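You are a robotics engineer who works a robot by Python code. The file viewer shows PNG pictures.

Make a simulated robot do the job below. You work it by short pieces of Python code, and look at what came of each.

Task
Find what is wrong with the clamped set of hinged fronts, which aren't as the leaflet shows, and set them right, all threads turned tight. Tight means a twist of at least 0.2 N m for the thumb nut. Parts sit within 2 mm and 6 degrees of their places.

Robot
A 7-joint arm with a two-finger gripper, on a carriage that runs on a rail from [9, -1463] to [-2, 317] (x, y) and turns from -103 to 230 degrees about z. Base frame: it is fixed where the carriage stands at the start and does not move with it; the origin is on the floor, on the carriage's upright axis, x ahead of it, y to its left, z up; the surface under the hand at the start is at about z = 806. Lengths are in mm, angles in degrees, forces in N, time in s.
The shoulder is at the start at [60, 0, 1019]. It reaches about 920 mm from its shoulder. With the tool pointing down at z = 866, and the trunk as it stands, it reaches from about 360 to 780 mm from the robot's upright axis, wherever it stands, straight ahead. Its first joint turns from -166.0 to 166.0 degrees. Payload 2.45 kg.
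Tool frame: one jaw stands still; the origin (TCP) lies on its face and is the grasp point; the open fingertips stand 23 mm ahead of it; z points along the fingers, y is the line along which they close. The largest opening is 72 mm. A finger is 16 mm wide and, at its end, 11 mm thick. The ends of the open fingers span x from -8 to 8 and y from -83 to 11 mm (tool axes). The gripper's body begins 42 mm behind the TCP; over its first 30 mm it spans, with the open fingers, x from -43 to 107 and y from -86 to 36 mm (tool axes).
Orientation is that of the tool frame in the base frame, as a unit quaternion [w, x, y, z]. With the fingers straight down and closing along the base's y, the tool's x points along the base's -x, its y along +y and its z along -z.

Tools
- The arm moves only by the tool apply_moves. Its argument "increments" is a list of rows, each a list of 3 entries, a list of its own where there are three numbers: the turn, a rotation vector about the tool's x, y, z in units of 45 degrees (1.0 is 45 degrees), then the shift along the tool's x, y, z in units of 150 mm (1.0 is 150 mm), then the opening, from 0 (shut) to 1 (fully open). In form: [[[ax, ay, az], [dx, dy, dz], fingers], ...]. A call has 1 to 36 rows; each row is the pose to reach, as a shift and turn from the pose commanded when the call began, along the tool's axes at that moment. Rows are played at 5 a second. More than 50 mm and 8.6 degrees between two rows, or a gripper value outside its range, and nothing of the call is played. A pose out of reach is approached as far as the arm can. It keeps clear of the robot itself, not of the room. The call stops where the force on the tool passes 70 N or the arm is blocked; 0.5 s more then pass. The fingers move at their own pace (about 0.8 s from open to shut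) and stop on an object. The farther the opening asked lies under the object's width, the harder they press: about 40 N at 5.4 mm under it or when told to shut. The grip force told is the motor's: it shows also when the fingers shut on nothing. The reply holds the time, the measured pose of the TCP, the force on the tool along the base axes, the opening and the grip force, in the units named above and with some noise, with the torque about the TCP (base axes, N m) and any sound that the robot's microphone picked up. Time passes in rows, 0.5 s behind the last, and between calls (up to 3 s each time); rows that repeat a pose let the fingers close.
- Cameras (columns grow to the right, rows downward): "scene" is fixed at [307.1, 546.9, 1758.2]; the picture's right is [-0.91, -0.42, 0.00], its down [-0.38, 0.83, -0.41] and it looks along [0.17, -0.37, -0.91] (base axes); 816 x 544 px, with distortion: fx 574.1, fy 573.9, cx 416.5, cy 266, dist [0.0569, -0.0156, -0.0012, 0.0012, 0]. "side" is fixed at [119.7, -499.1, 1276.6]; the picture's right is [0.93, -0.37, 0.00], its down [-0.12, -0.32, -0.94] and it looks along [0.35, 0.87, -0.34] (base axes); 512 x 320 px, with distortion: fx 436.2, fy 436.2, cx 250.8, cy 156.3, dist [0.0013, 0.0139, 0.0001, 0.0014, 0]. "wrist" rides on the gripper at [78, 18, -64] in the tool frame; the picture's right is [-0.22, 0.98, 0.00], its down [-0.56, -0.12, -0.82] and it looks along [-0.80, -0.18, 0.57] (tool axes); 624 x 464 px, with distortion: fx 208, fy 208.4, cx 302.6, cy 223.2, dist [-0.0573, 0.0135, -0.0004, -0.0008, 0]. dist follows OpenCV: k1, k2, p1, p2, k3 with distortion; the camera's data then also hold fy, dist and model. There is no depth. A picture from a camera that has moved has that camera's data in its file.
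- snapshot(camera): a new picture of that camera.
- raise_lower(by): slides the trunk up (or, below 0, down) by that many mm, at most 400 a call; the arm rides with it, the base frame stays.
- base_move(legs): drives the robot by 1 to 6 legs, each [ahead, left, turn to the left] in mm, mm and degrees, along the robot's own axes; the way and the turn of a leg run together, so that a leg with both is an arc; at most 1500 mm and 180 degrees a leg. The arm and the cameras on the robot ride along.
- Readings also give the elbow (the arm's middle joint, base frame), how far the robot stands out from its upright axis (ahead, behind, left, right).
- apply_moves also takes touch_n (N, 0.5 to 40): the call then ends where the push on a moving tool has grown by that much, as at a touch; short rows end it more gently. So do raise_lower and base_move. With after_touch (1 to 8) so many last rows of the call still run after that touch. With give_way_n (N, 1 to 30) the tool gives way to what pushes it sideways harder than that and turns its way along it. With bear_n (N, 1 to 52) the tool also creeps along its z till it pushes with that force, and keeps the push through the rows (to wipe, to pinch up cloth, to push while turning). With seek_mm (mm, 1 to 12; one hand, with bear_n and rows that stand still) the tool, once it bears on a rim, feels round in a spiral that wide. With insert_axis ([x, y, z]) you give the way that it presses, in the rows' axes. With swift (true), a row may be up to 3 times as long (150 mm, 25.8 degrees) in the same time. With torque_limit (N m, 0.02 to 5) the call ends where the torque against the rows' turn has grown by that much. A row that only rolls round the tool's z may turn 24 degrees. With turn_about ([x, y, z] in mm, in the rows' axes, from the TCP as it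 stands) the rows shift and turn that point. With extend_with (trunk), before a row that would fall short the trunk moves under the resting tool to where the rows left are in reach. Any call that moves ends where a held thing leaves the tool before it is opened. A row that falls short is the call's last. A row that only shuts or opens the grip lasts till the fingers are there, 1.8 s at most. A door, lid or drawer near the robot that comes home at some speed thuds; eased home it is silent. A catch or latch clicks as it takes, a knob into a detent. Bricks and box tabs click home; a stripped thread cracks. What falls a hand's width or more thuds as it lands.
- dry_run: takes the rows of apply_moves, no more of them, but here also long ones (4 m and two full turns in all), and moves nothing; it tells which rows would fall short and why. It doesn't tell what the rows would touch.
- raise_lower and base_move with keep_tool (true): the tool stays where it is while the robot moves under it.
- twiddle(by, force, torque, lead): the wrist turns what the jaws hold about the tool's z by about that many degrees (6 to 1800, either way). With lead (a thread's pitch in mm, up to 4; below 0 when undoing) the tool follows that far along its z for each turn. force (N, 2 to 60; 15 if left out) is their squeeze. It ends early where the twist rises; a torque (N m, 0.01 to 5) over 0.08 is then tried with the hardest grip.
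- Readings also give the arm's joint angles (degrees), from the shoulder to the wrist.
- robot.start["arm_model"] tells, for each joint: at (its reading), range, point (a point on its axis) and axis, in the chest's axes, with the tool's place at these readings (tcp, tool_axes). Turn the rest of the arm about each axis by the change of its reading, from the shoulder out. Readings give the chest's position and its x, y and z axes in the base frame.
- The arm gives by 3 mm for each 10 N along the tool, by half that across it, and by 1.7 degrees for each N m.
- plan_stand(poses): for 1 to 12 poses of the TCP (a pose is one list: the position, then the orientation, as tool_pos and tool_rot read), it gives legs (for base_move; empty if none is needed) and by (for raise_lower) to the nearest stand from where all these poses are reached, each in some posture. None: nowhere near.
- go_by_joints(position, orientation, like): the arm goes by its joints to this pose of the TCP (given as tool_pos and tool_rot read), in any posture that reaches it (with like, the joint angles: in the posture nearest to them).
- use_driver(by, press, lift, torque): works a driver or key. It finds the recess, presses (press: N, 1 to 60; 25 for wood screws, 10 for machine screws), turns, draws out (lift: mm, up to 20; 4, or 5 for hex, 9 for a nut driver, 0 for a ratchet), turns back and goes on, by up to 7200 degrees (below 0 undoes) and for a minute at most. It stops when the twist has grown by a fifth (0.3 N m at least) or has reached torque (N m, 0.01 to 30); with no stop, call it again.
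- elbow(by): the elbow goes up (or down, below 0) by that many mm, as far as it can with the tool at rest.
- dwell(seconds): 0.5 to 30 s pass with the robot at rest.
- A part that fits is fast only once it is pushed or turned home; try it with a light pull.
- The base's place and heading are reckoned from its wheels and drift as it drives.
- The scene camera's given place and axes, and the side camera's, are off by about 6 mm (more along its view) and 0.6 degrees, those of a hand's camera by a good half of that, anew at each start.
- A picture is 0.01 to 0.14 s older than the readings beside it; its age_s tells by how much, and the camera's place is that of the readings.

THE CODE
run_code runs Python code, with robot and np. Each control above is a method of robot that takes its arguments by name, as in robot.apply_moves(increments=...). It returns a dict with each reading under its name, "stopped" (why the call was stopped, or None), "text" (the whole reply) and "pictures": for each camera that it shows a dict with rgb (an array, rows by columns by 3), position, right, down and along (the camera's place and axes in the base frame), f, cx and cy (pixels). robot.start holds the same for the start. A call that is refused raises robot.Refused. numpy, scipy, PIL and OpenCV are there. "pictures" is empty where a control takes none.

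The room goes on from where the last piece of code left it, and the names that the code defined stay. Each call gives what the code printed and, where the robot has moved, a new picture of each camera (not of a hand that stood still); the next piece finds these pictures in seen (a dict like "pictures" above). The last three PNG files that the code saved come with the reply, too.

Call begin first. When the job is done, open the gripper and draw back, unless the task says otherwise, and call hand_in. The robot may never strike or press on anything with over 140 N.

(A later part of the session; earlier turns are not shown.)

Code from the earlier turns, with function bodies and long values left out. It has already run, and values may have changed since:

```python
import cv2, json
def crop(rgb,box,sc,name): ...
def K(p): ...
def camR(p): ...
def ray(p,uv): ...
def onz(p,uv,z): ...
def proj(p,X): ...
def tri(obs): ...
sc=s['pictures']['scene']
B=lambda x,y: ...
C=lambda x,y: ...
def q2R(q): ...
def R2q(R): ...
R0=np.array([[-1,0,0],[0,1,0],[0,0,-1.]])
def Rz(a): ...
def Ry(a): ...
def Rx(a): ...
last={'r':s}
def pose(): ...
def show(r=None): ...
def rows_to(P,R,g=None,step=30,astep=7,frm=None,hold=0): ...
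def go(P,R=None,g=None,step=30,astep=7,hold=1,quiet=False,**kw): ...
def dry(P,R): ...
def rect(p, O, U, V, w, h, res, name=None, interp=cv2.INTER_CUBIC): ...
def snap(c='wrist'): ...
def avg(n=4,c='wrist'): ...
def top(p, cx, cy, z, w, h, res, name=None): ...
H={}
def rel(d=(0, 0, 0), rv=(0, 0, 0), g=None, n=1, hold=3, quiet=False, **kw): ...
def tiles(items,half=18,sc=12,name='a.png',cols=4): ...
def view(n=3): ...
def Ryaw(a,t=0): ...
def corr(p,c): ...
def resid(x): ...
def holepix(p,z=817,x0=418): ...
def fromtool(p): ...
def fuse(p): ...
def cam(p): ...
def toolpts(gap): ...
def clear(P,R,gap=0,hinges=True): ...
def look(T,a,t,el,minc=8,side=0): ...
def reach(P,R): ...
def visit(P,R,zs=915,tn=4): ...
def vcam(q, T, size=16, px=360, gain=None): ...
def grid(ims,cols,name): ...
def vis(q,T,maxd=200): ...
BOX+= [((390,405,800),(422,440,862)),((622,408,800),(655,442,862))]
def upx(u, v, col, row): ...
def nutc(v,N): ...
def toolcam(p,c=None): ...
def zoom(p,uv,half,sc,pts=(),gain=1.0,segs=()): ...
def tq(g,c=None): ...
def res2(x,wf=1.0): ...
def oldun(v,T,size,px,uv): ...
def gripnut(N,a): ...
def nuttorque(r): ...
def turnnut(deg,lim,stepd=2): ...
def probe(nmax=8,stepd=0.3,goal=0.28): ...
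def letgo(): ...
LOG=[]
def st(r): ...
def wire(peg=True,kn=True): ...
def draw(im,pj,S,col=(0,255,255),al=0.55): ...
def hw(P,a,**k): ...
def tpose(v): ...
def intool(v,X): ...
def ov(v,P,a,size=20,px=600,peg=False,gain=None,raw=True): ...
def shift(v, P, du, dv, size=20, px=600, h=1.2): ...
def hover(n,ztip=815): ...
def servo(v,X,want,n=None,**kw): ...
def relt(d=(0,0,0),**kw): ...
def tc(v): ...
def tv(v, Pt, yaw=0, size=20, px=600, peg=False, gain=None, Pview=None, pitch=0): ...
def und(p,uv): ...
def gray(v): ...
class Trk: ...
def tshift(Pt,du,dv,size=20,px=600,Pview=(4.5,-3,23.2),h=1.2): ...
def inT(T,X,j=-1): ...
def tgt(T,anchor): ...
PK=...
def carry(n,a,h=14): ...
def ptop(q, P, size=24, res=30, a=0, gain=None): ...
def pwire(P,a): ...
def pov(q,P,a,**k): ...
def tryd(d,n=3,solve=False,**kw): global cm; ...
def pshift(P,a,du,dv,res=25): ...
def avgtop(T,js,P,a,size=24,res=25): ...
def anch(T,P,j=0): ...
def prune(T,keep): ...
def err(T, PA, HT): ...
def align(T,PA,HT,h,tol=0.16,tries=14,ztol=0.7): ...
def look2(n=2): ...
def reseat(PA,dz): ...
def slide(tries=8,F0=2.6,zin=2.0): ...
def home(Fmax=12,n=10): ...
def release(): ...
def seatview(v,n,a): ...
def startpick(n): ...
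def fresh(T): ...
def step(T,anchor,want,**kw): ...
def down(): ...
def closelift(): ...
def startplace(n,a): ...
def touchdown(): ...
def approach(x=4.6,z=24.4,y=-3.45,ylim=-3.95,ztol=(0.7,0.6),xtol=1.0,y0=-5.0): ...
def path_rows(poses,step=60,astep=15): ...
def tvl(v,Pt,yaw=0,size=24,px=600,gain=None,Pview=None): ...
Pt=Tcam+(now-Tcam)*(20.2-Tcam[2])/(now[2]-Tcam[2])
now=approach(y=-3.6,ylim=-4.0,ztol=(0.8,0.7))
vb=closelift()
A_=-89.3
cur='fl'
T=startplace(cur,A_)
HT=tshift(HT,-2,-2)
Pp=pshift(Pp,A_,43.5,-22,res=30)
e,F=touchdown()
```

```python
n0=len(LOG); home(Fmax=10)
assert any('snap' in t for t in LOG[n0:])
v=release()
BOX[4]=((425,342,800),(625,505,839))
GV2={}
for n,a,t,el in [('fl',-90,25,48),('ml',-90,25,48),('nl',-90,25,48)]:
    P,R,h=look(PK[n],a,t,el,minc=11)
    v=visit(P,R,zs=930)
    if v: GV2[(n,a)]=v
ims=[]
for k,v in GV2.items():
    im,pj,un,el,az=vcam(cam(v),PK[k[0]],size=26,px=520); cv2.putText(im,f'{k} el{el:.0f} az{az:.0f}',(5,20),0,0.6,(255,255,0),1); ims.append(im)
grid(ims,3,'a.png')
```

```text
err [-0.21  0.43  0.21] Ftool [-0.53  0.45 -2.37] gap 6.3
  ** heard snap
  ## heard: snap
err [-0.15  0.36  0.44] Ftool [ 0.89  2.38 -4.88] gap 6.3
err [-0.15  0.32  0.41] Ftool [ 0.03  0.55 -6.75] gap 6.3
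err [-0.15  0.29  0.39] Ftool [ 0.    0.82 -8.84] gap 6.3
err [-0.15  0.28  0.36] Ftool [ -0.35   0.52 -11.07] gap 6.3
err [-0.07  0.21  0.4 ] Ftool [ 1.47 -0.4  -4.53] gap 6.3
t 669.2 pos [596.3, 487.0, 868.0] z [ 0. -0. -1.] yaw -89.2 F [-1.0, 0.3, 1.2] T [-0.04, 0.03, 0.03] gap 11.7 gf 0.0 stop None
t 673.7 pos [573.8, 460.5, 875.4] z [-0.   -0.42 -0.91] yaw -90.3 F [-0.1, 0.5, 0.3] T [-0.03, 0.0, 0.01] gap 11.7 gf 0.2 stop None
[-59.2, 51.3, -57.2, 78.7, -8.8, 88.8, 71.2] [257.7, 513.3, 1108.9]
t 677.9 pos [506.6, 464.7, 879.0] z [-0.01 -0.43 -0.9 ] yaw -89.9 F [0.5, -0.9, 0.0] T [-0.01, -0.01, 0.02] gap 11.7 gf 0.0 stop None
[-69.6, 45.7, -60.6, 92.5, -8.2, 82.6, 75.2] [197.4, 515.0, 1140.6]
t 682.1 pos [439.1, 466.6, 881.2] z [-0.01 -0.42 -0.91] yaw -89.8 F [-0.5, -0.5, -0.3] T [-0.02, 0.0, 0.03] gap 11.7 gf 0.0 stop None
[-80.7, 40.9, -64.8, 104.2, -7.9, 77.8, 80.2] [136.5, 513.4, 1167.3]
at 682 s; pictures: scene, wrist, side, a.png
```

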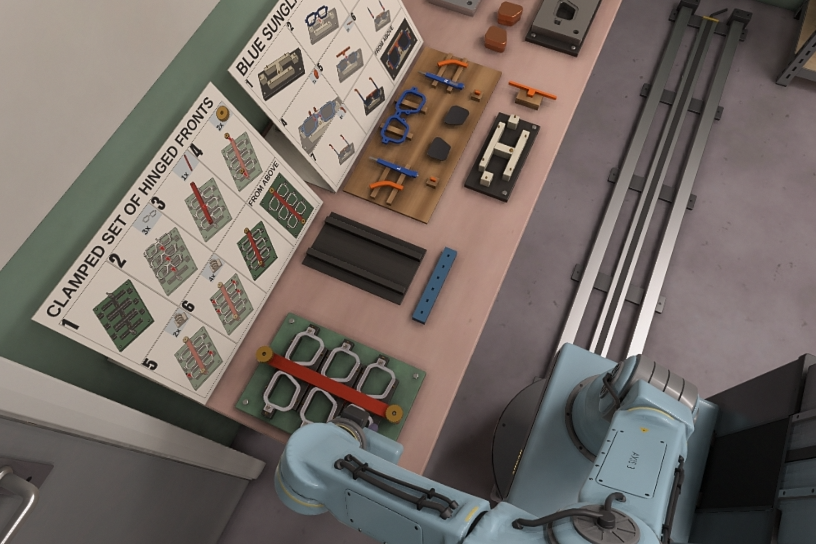

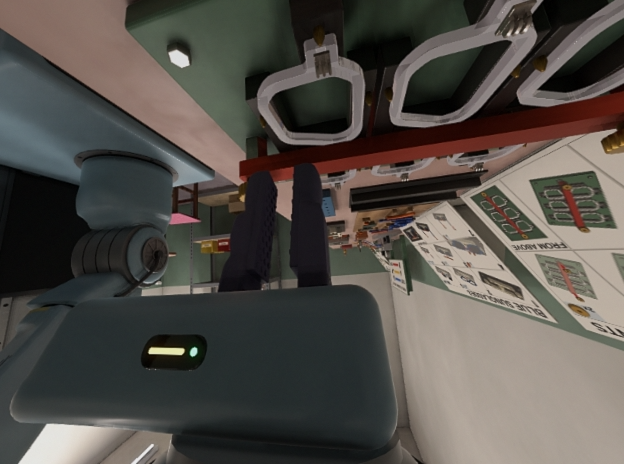

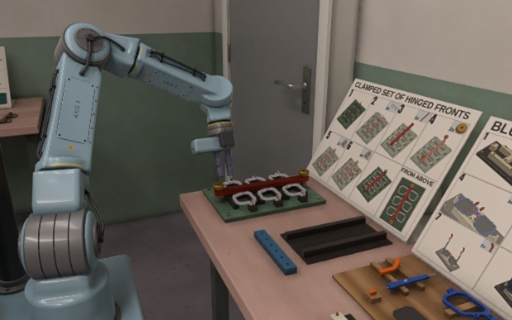

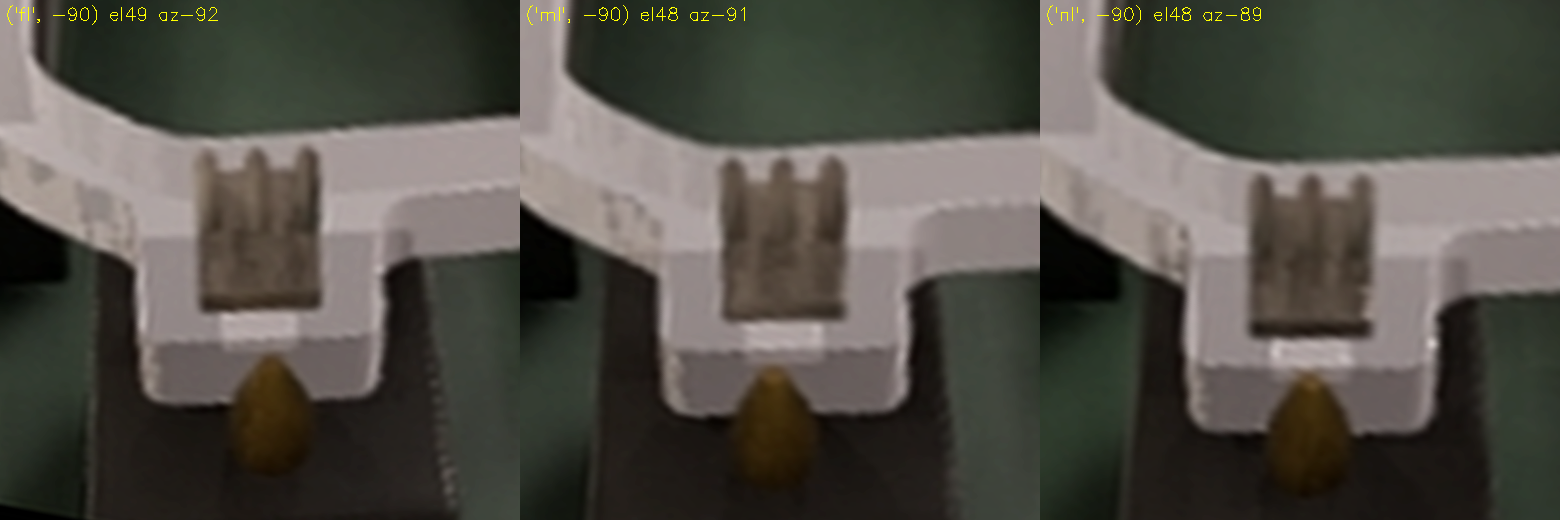

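```python
p0,Rp=pose(); go([p0[0],p0[1],930],Rp,quiet=True,hold=0)
for n in ('ml','nr'):
    P=PK[n]+[0,0,6.2+23]-R0@np.array([0,2.0,0])
    go([P[0],P[1],925],R0,g=0,quiet=True); go(P+[0,0,8],R0,step=15,hold=2,quiet=True)
    r=rel([0,0,-11],n=14,hold=0,touch_n=2)
    if r['stopped']:
        r=rel([0,0,-3],n=4,hold=4)
    rel([0,0,30],n=4,hold=0,quiet=True)
for n,a,t,el in [('nr',90,25,48),('mr',90,25,48),('fr',90,25,48)]:
    P,R,h=look(PK[n],a,t,el,minc=11)
    v=visit(P,R,zs=930)
    if v: GV2[(n,a)]=v
ims=[]
for k,v in list(GV2.items())[3:]:
    im,pj,un,el,az=vcam(cam(v),PK[k[0]],size=26,px=520); cv2.putText(im,f'{k} el{el:.0f} az{az:.0f}',(5,20),0,0.6,(255,255,0),1); ims.append(im)
grid(ims,3,'a.png')
```

```text
t 690.3 pos [526.8, 490.4, 862.0] z [-0. -0. -1.] yaw -0.2 F [0.6, -0.4, 0.0] T [0.04, -0.02, 0.01] gap 0.3 gf 33.9 stop stopped in row 11: the force on the tool changed by as much as was asked; the commanded pose now lies on the row's line, as far along as the tool got
t 691.9 pos [527.9, 490.2, 860.8] z [-0.  0. -1.] yaw -0.2 F [-0.8, 1.8, 6.9] T [0.05, 0.0, 0.0] gap 0.3 gf 33.8 stop None
t 698.9 pos [463.8, 350.0, 860.4] z [ 0. -0. -1.] yaw -0.2 F [-0.7, 0.1, -0.3] T [0.01, 0.0, 0.02] gap 0.3 gf 31.0 stop stopped in row 11: the force on the tool changed by as much as was asked; the commanded pose now lies on the row's line, as far along as the tool got
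t 700.5 pos [463.7, 350.2, 860.2] z [ 0. -0. -1.] yaw -0.2 F [-1.0, -0.4, 8.1] T [0.06, 0.03, 0.0] gap 0.3 gf 33.8 stop None
t 708.0 pos [484.3, 382.0, 874.9] z [-0.    0.42 -0.91] yaw 89.9 F [-0.1, -0.6, 0.2] T [-0.03, 0.01, 0.01] gap 0.3 gf 31.3 stop None
[-16.4, 20.0, -10.7, 115.1, 23.4, 57.9, -125.8] [226.9, 289.8, 1241.5]
t 712.5 pos [550.1, 385.1, 875.9] z [ 0.    0.42 -0.91] yaw 89.6 F [-0.3, -0.3, -0.2] T [0.01, -0.01, 0.0] gap 0.3 gf 31.6 stop None
[-14.8, 27.3, -10.7, 102.1, 20.3, 64.3, -125.2] [273.2, 295.8, 1215.3]
t 716.8 pos [614.7, 377.6, 884.1] z [-0.    0.42 -0.91] yaw 90.2 F [-0.5, 0.3, 0.2] T [-0.01, -0.02, -0.01] gap 0.3 gf 31.3 stop None
[-12.6, 34.7, -10.5, 86.9, 15.0, 73.0, -124.6] [316.6, 298.1, 1182.2]
at 717 s; pictures: scene, wrist, side, a.png
```

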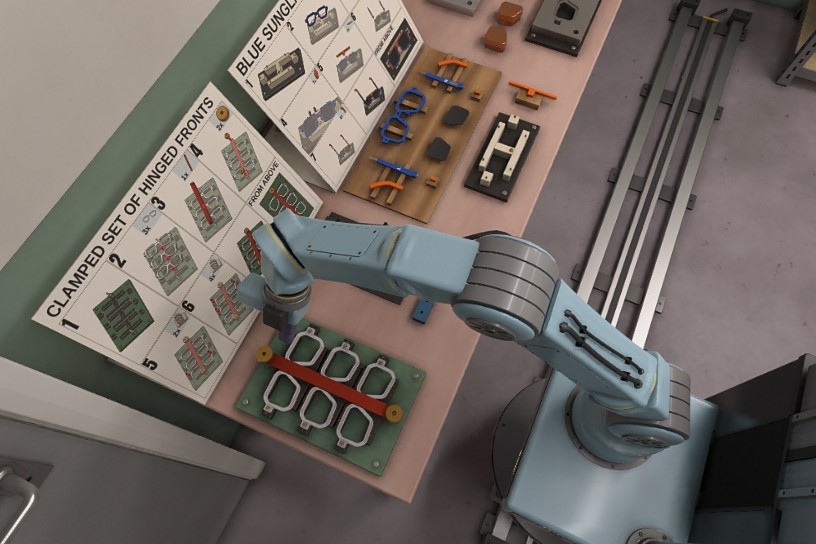

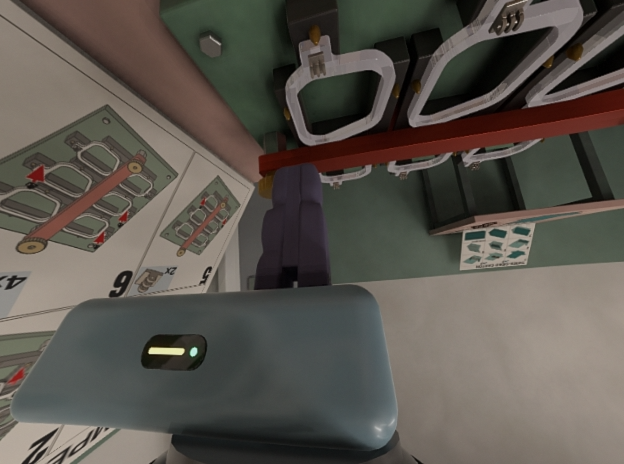

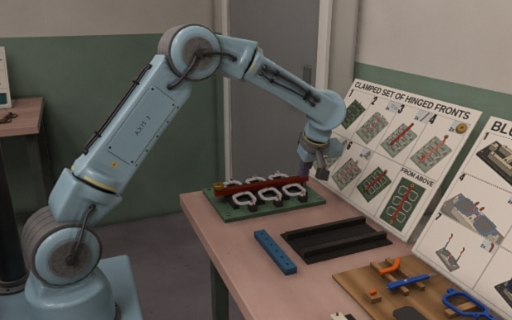

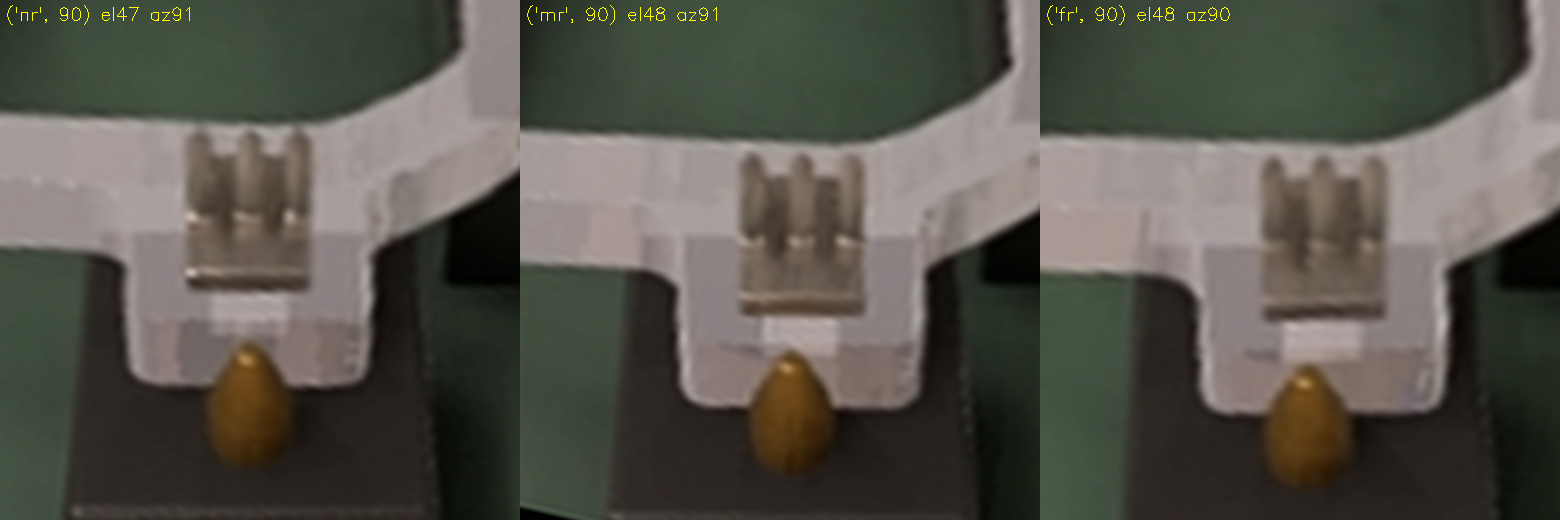

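```python
p0,Rp=pose(); go([p0[0]-10,p0[1],950],Rp,quiet=True,hold=0)
go([500,250,1000],R0,g=1.0,quiet=True)
go([450,60,1080],R0,hold=3)
s3=avg(4,'scene')
grid([top(sc,517,425,831,200,290,3.6),top(s3,517,425,831,200,290,3.6)],2,'a.png')
print([l for t in LOG for l in t.split('\n') if 'heard' in l])
```

```text
t 723.6 pos [449.1, 60.5, 1077.7] z [-0.  0. -1.] yaw -0.0 F [0.3, -0.2, 1.1] T [-0.01, -0.05, 0.01] gap 71.9 gf 0.1 stop None
['heard: snap', 'heard: snap', 'heard: snap', 'heard: snap']
at 724 s; pictures: scene, wrist, side, a.png
```

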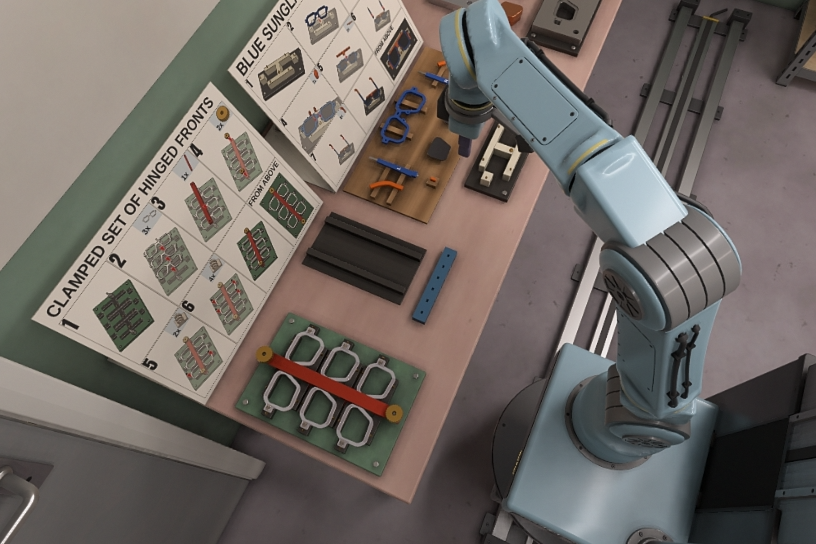

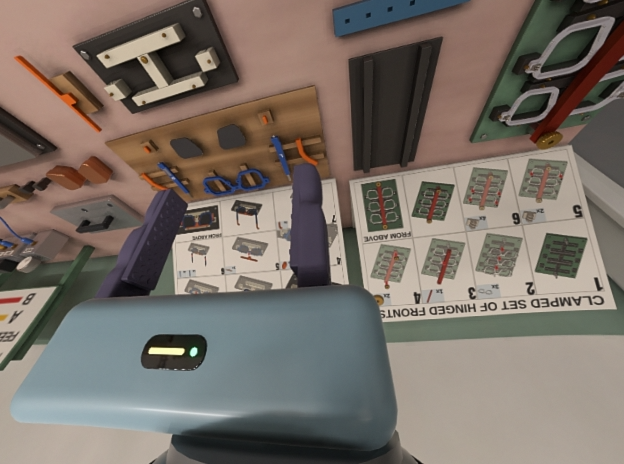

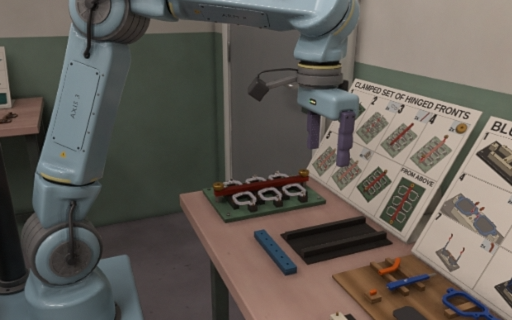

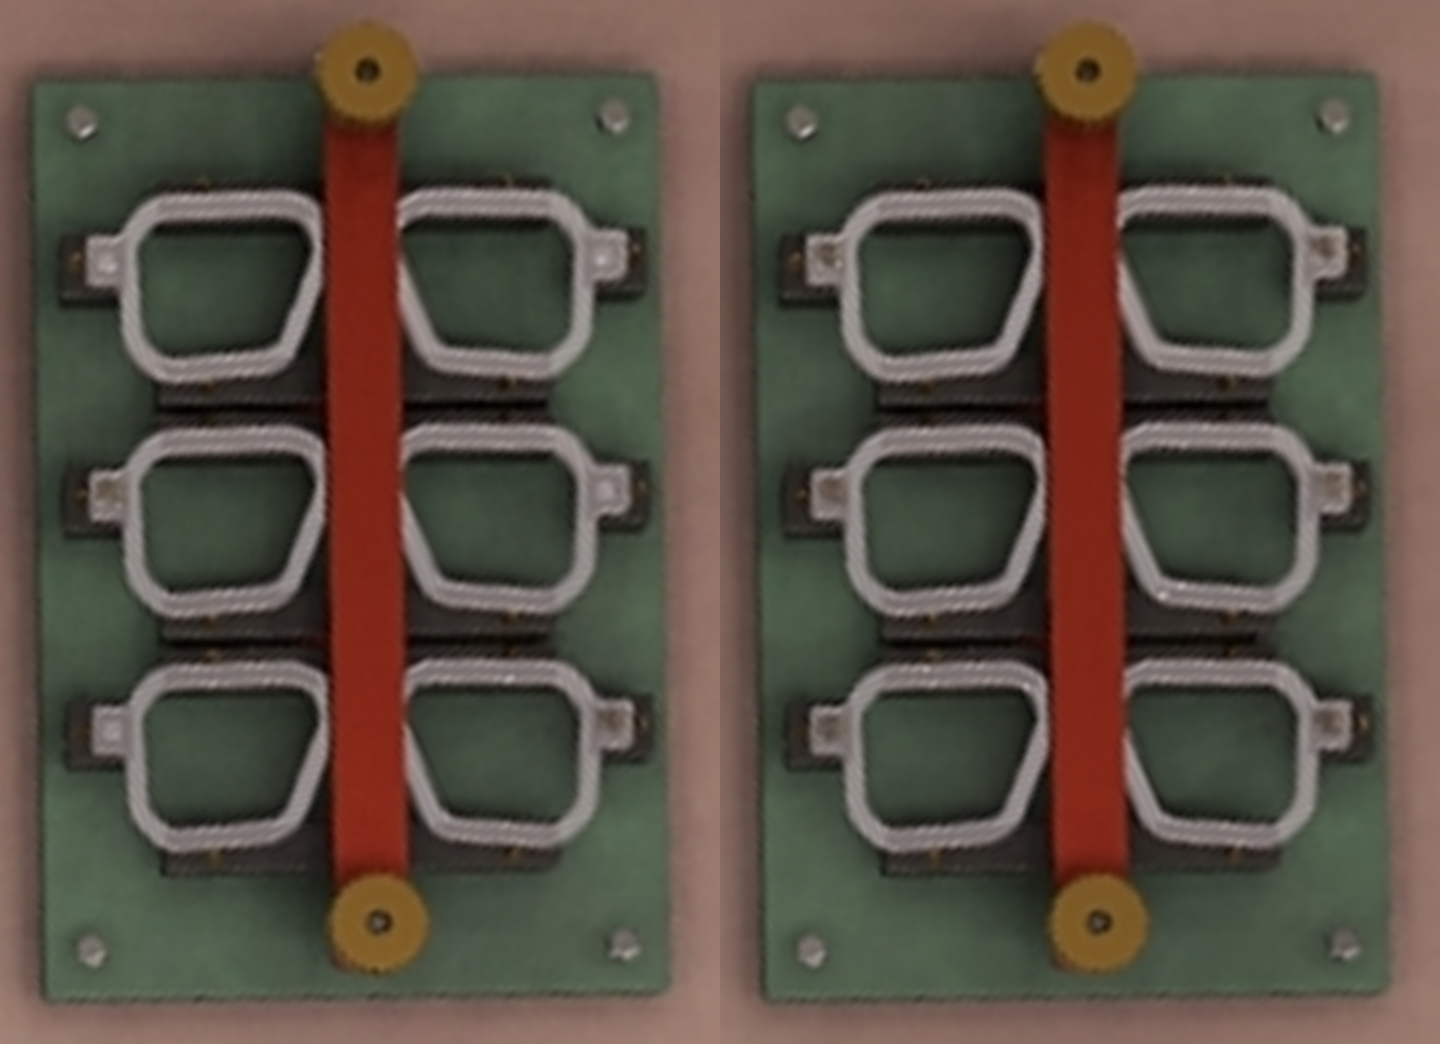

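Request:
hand_in()

```text
Handed in.
```

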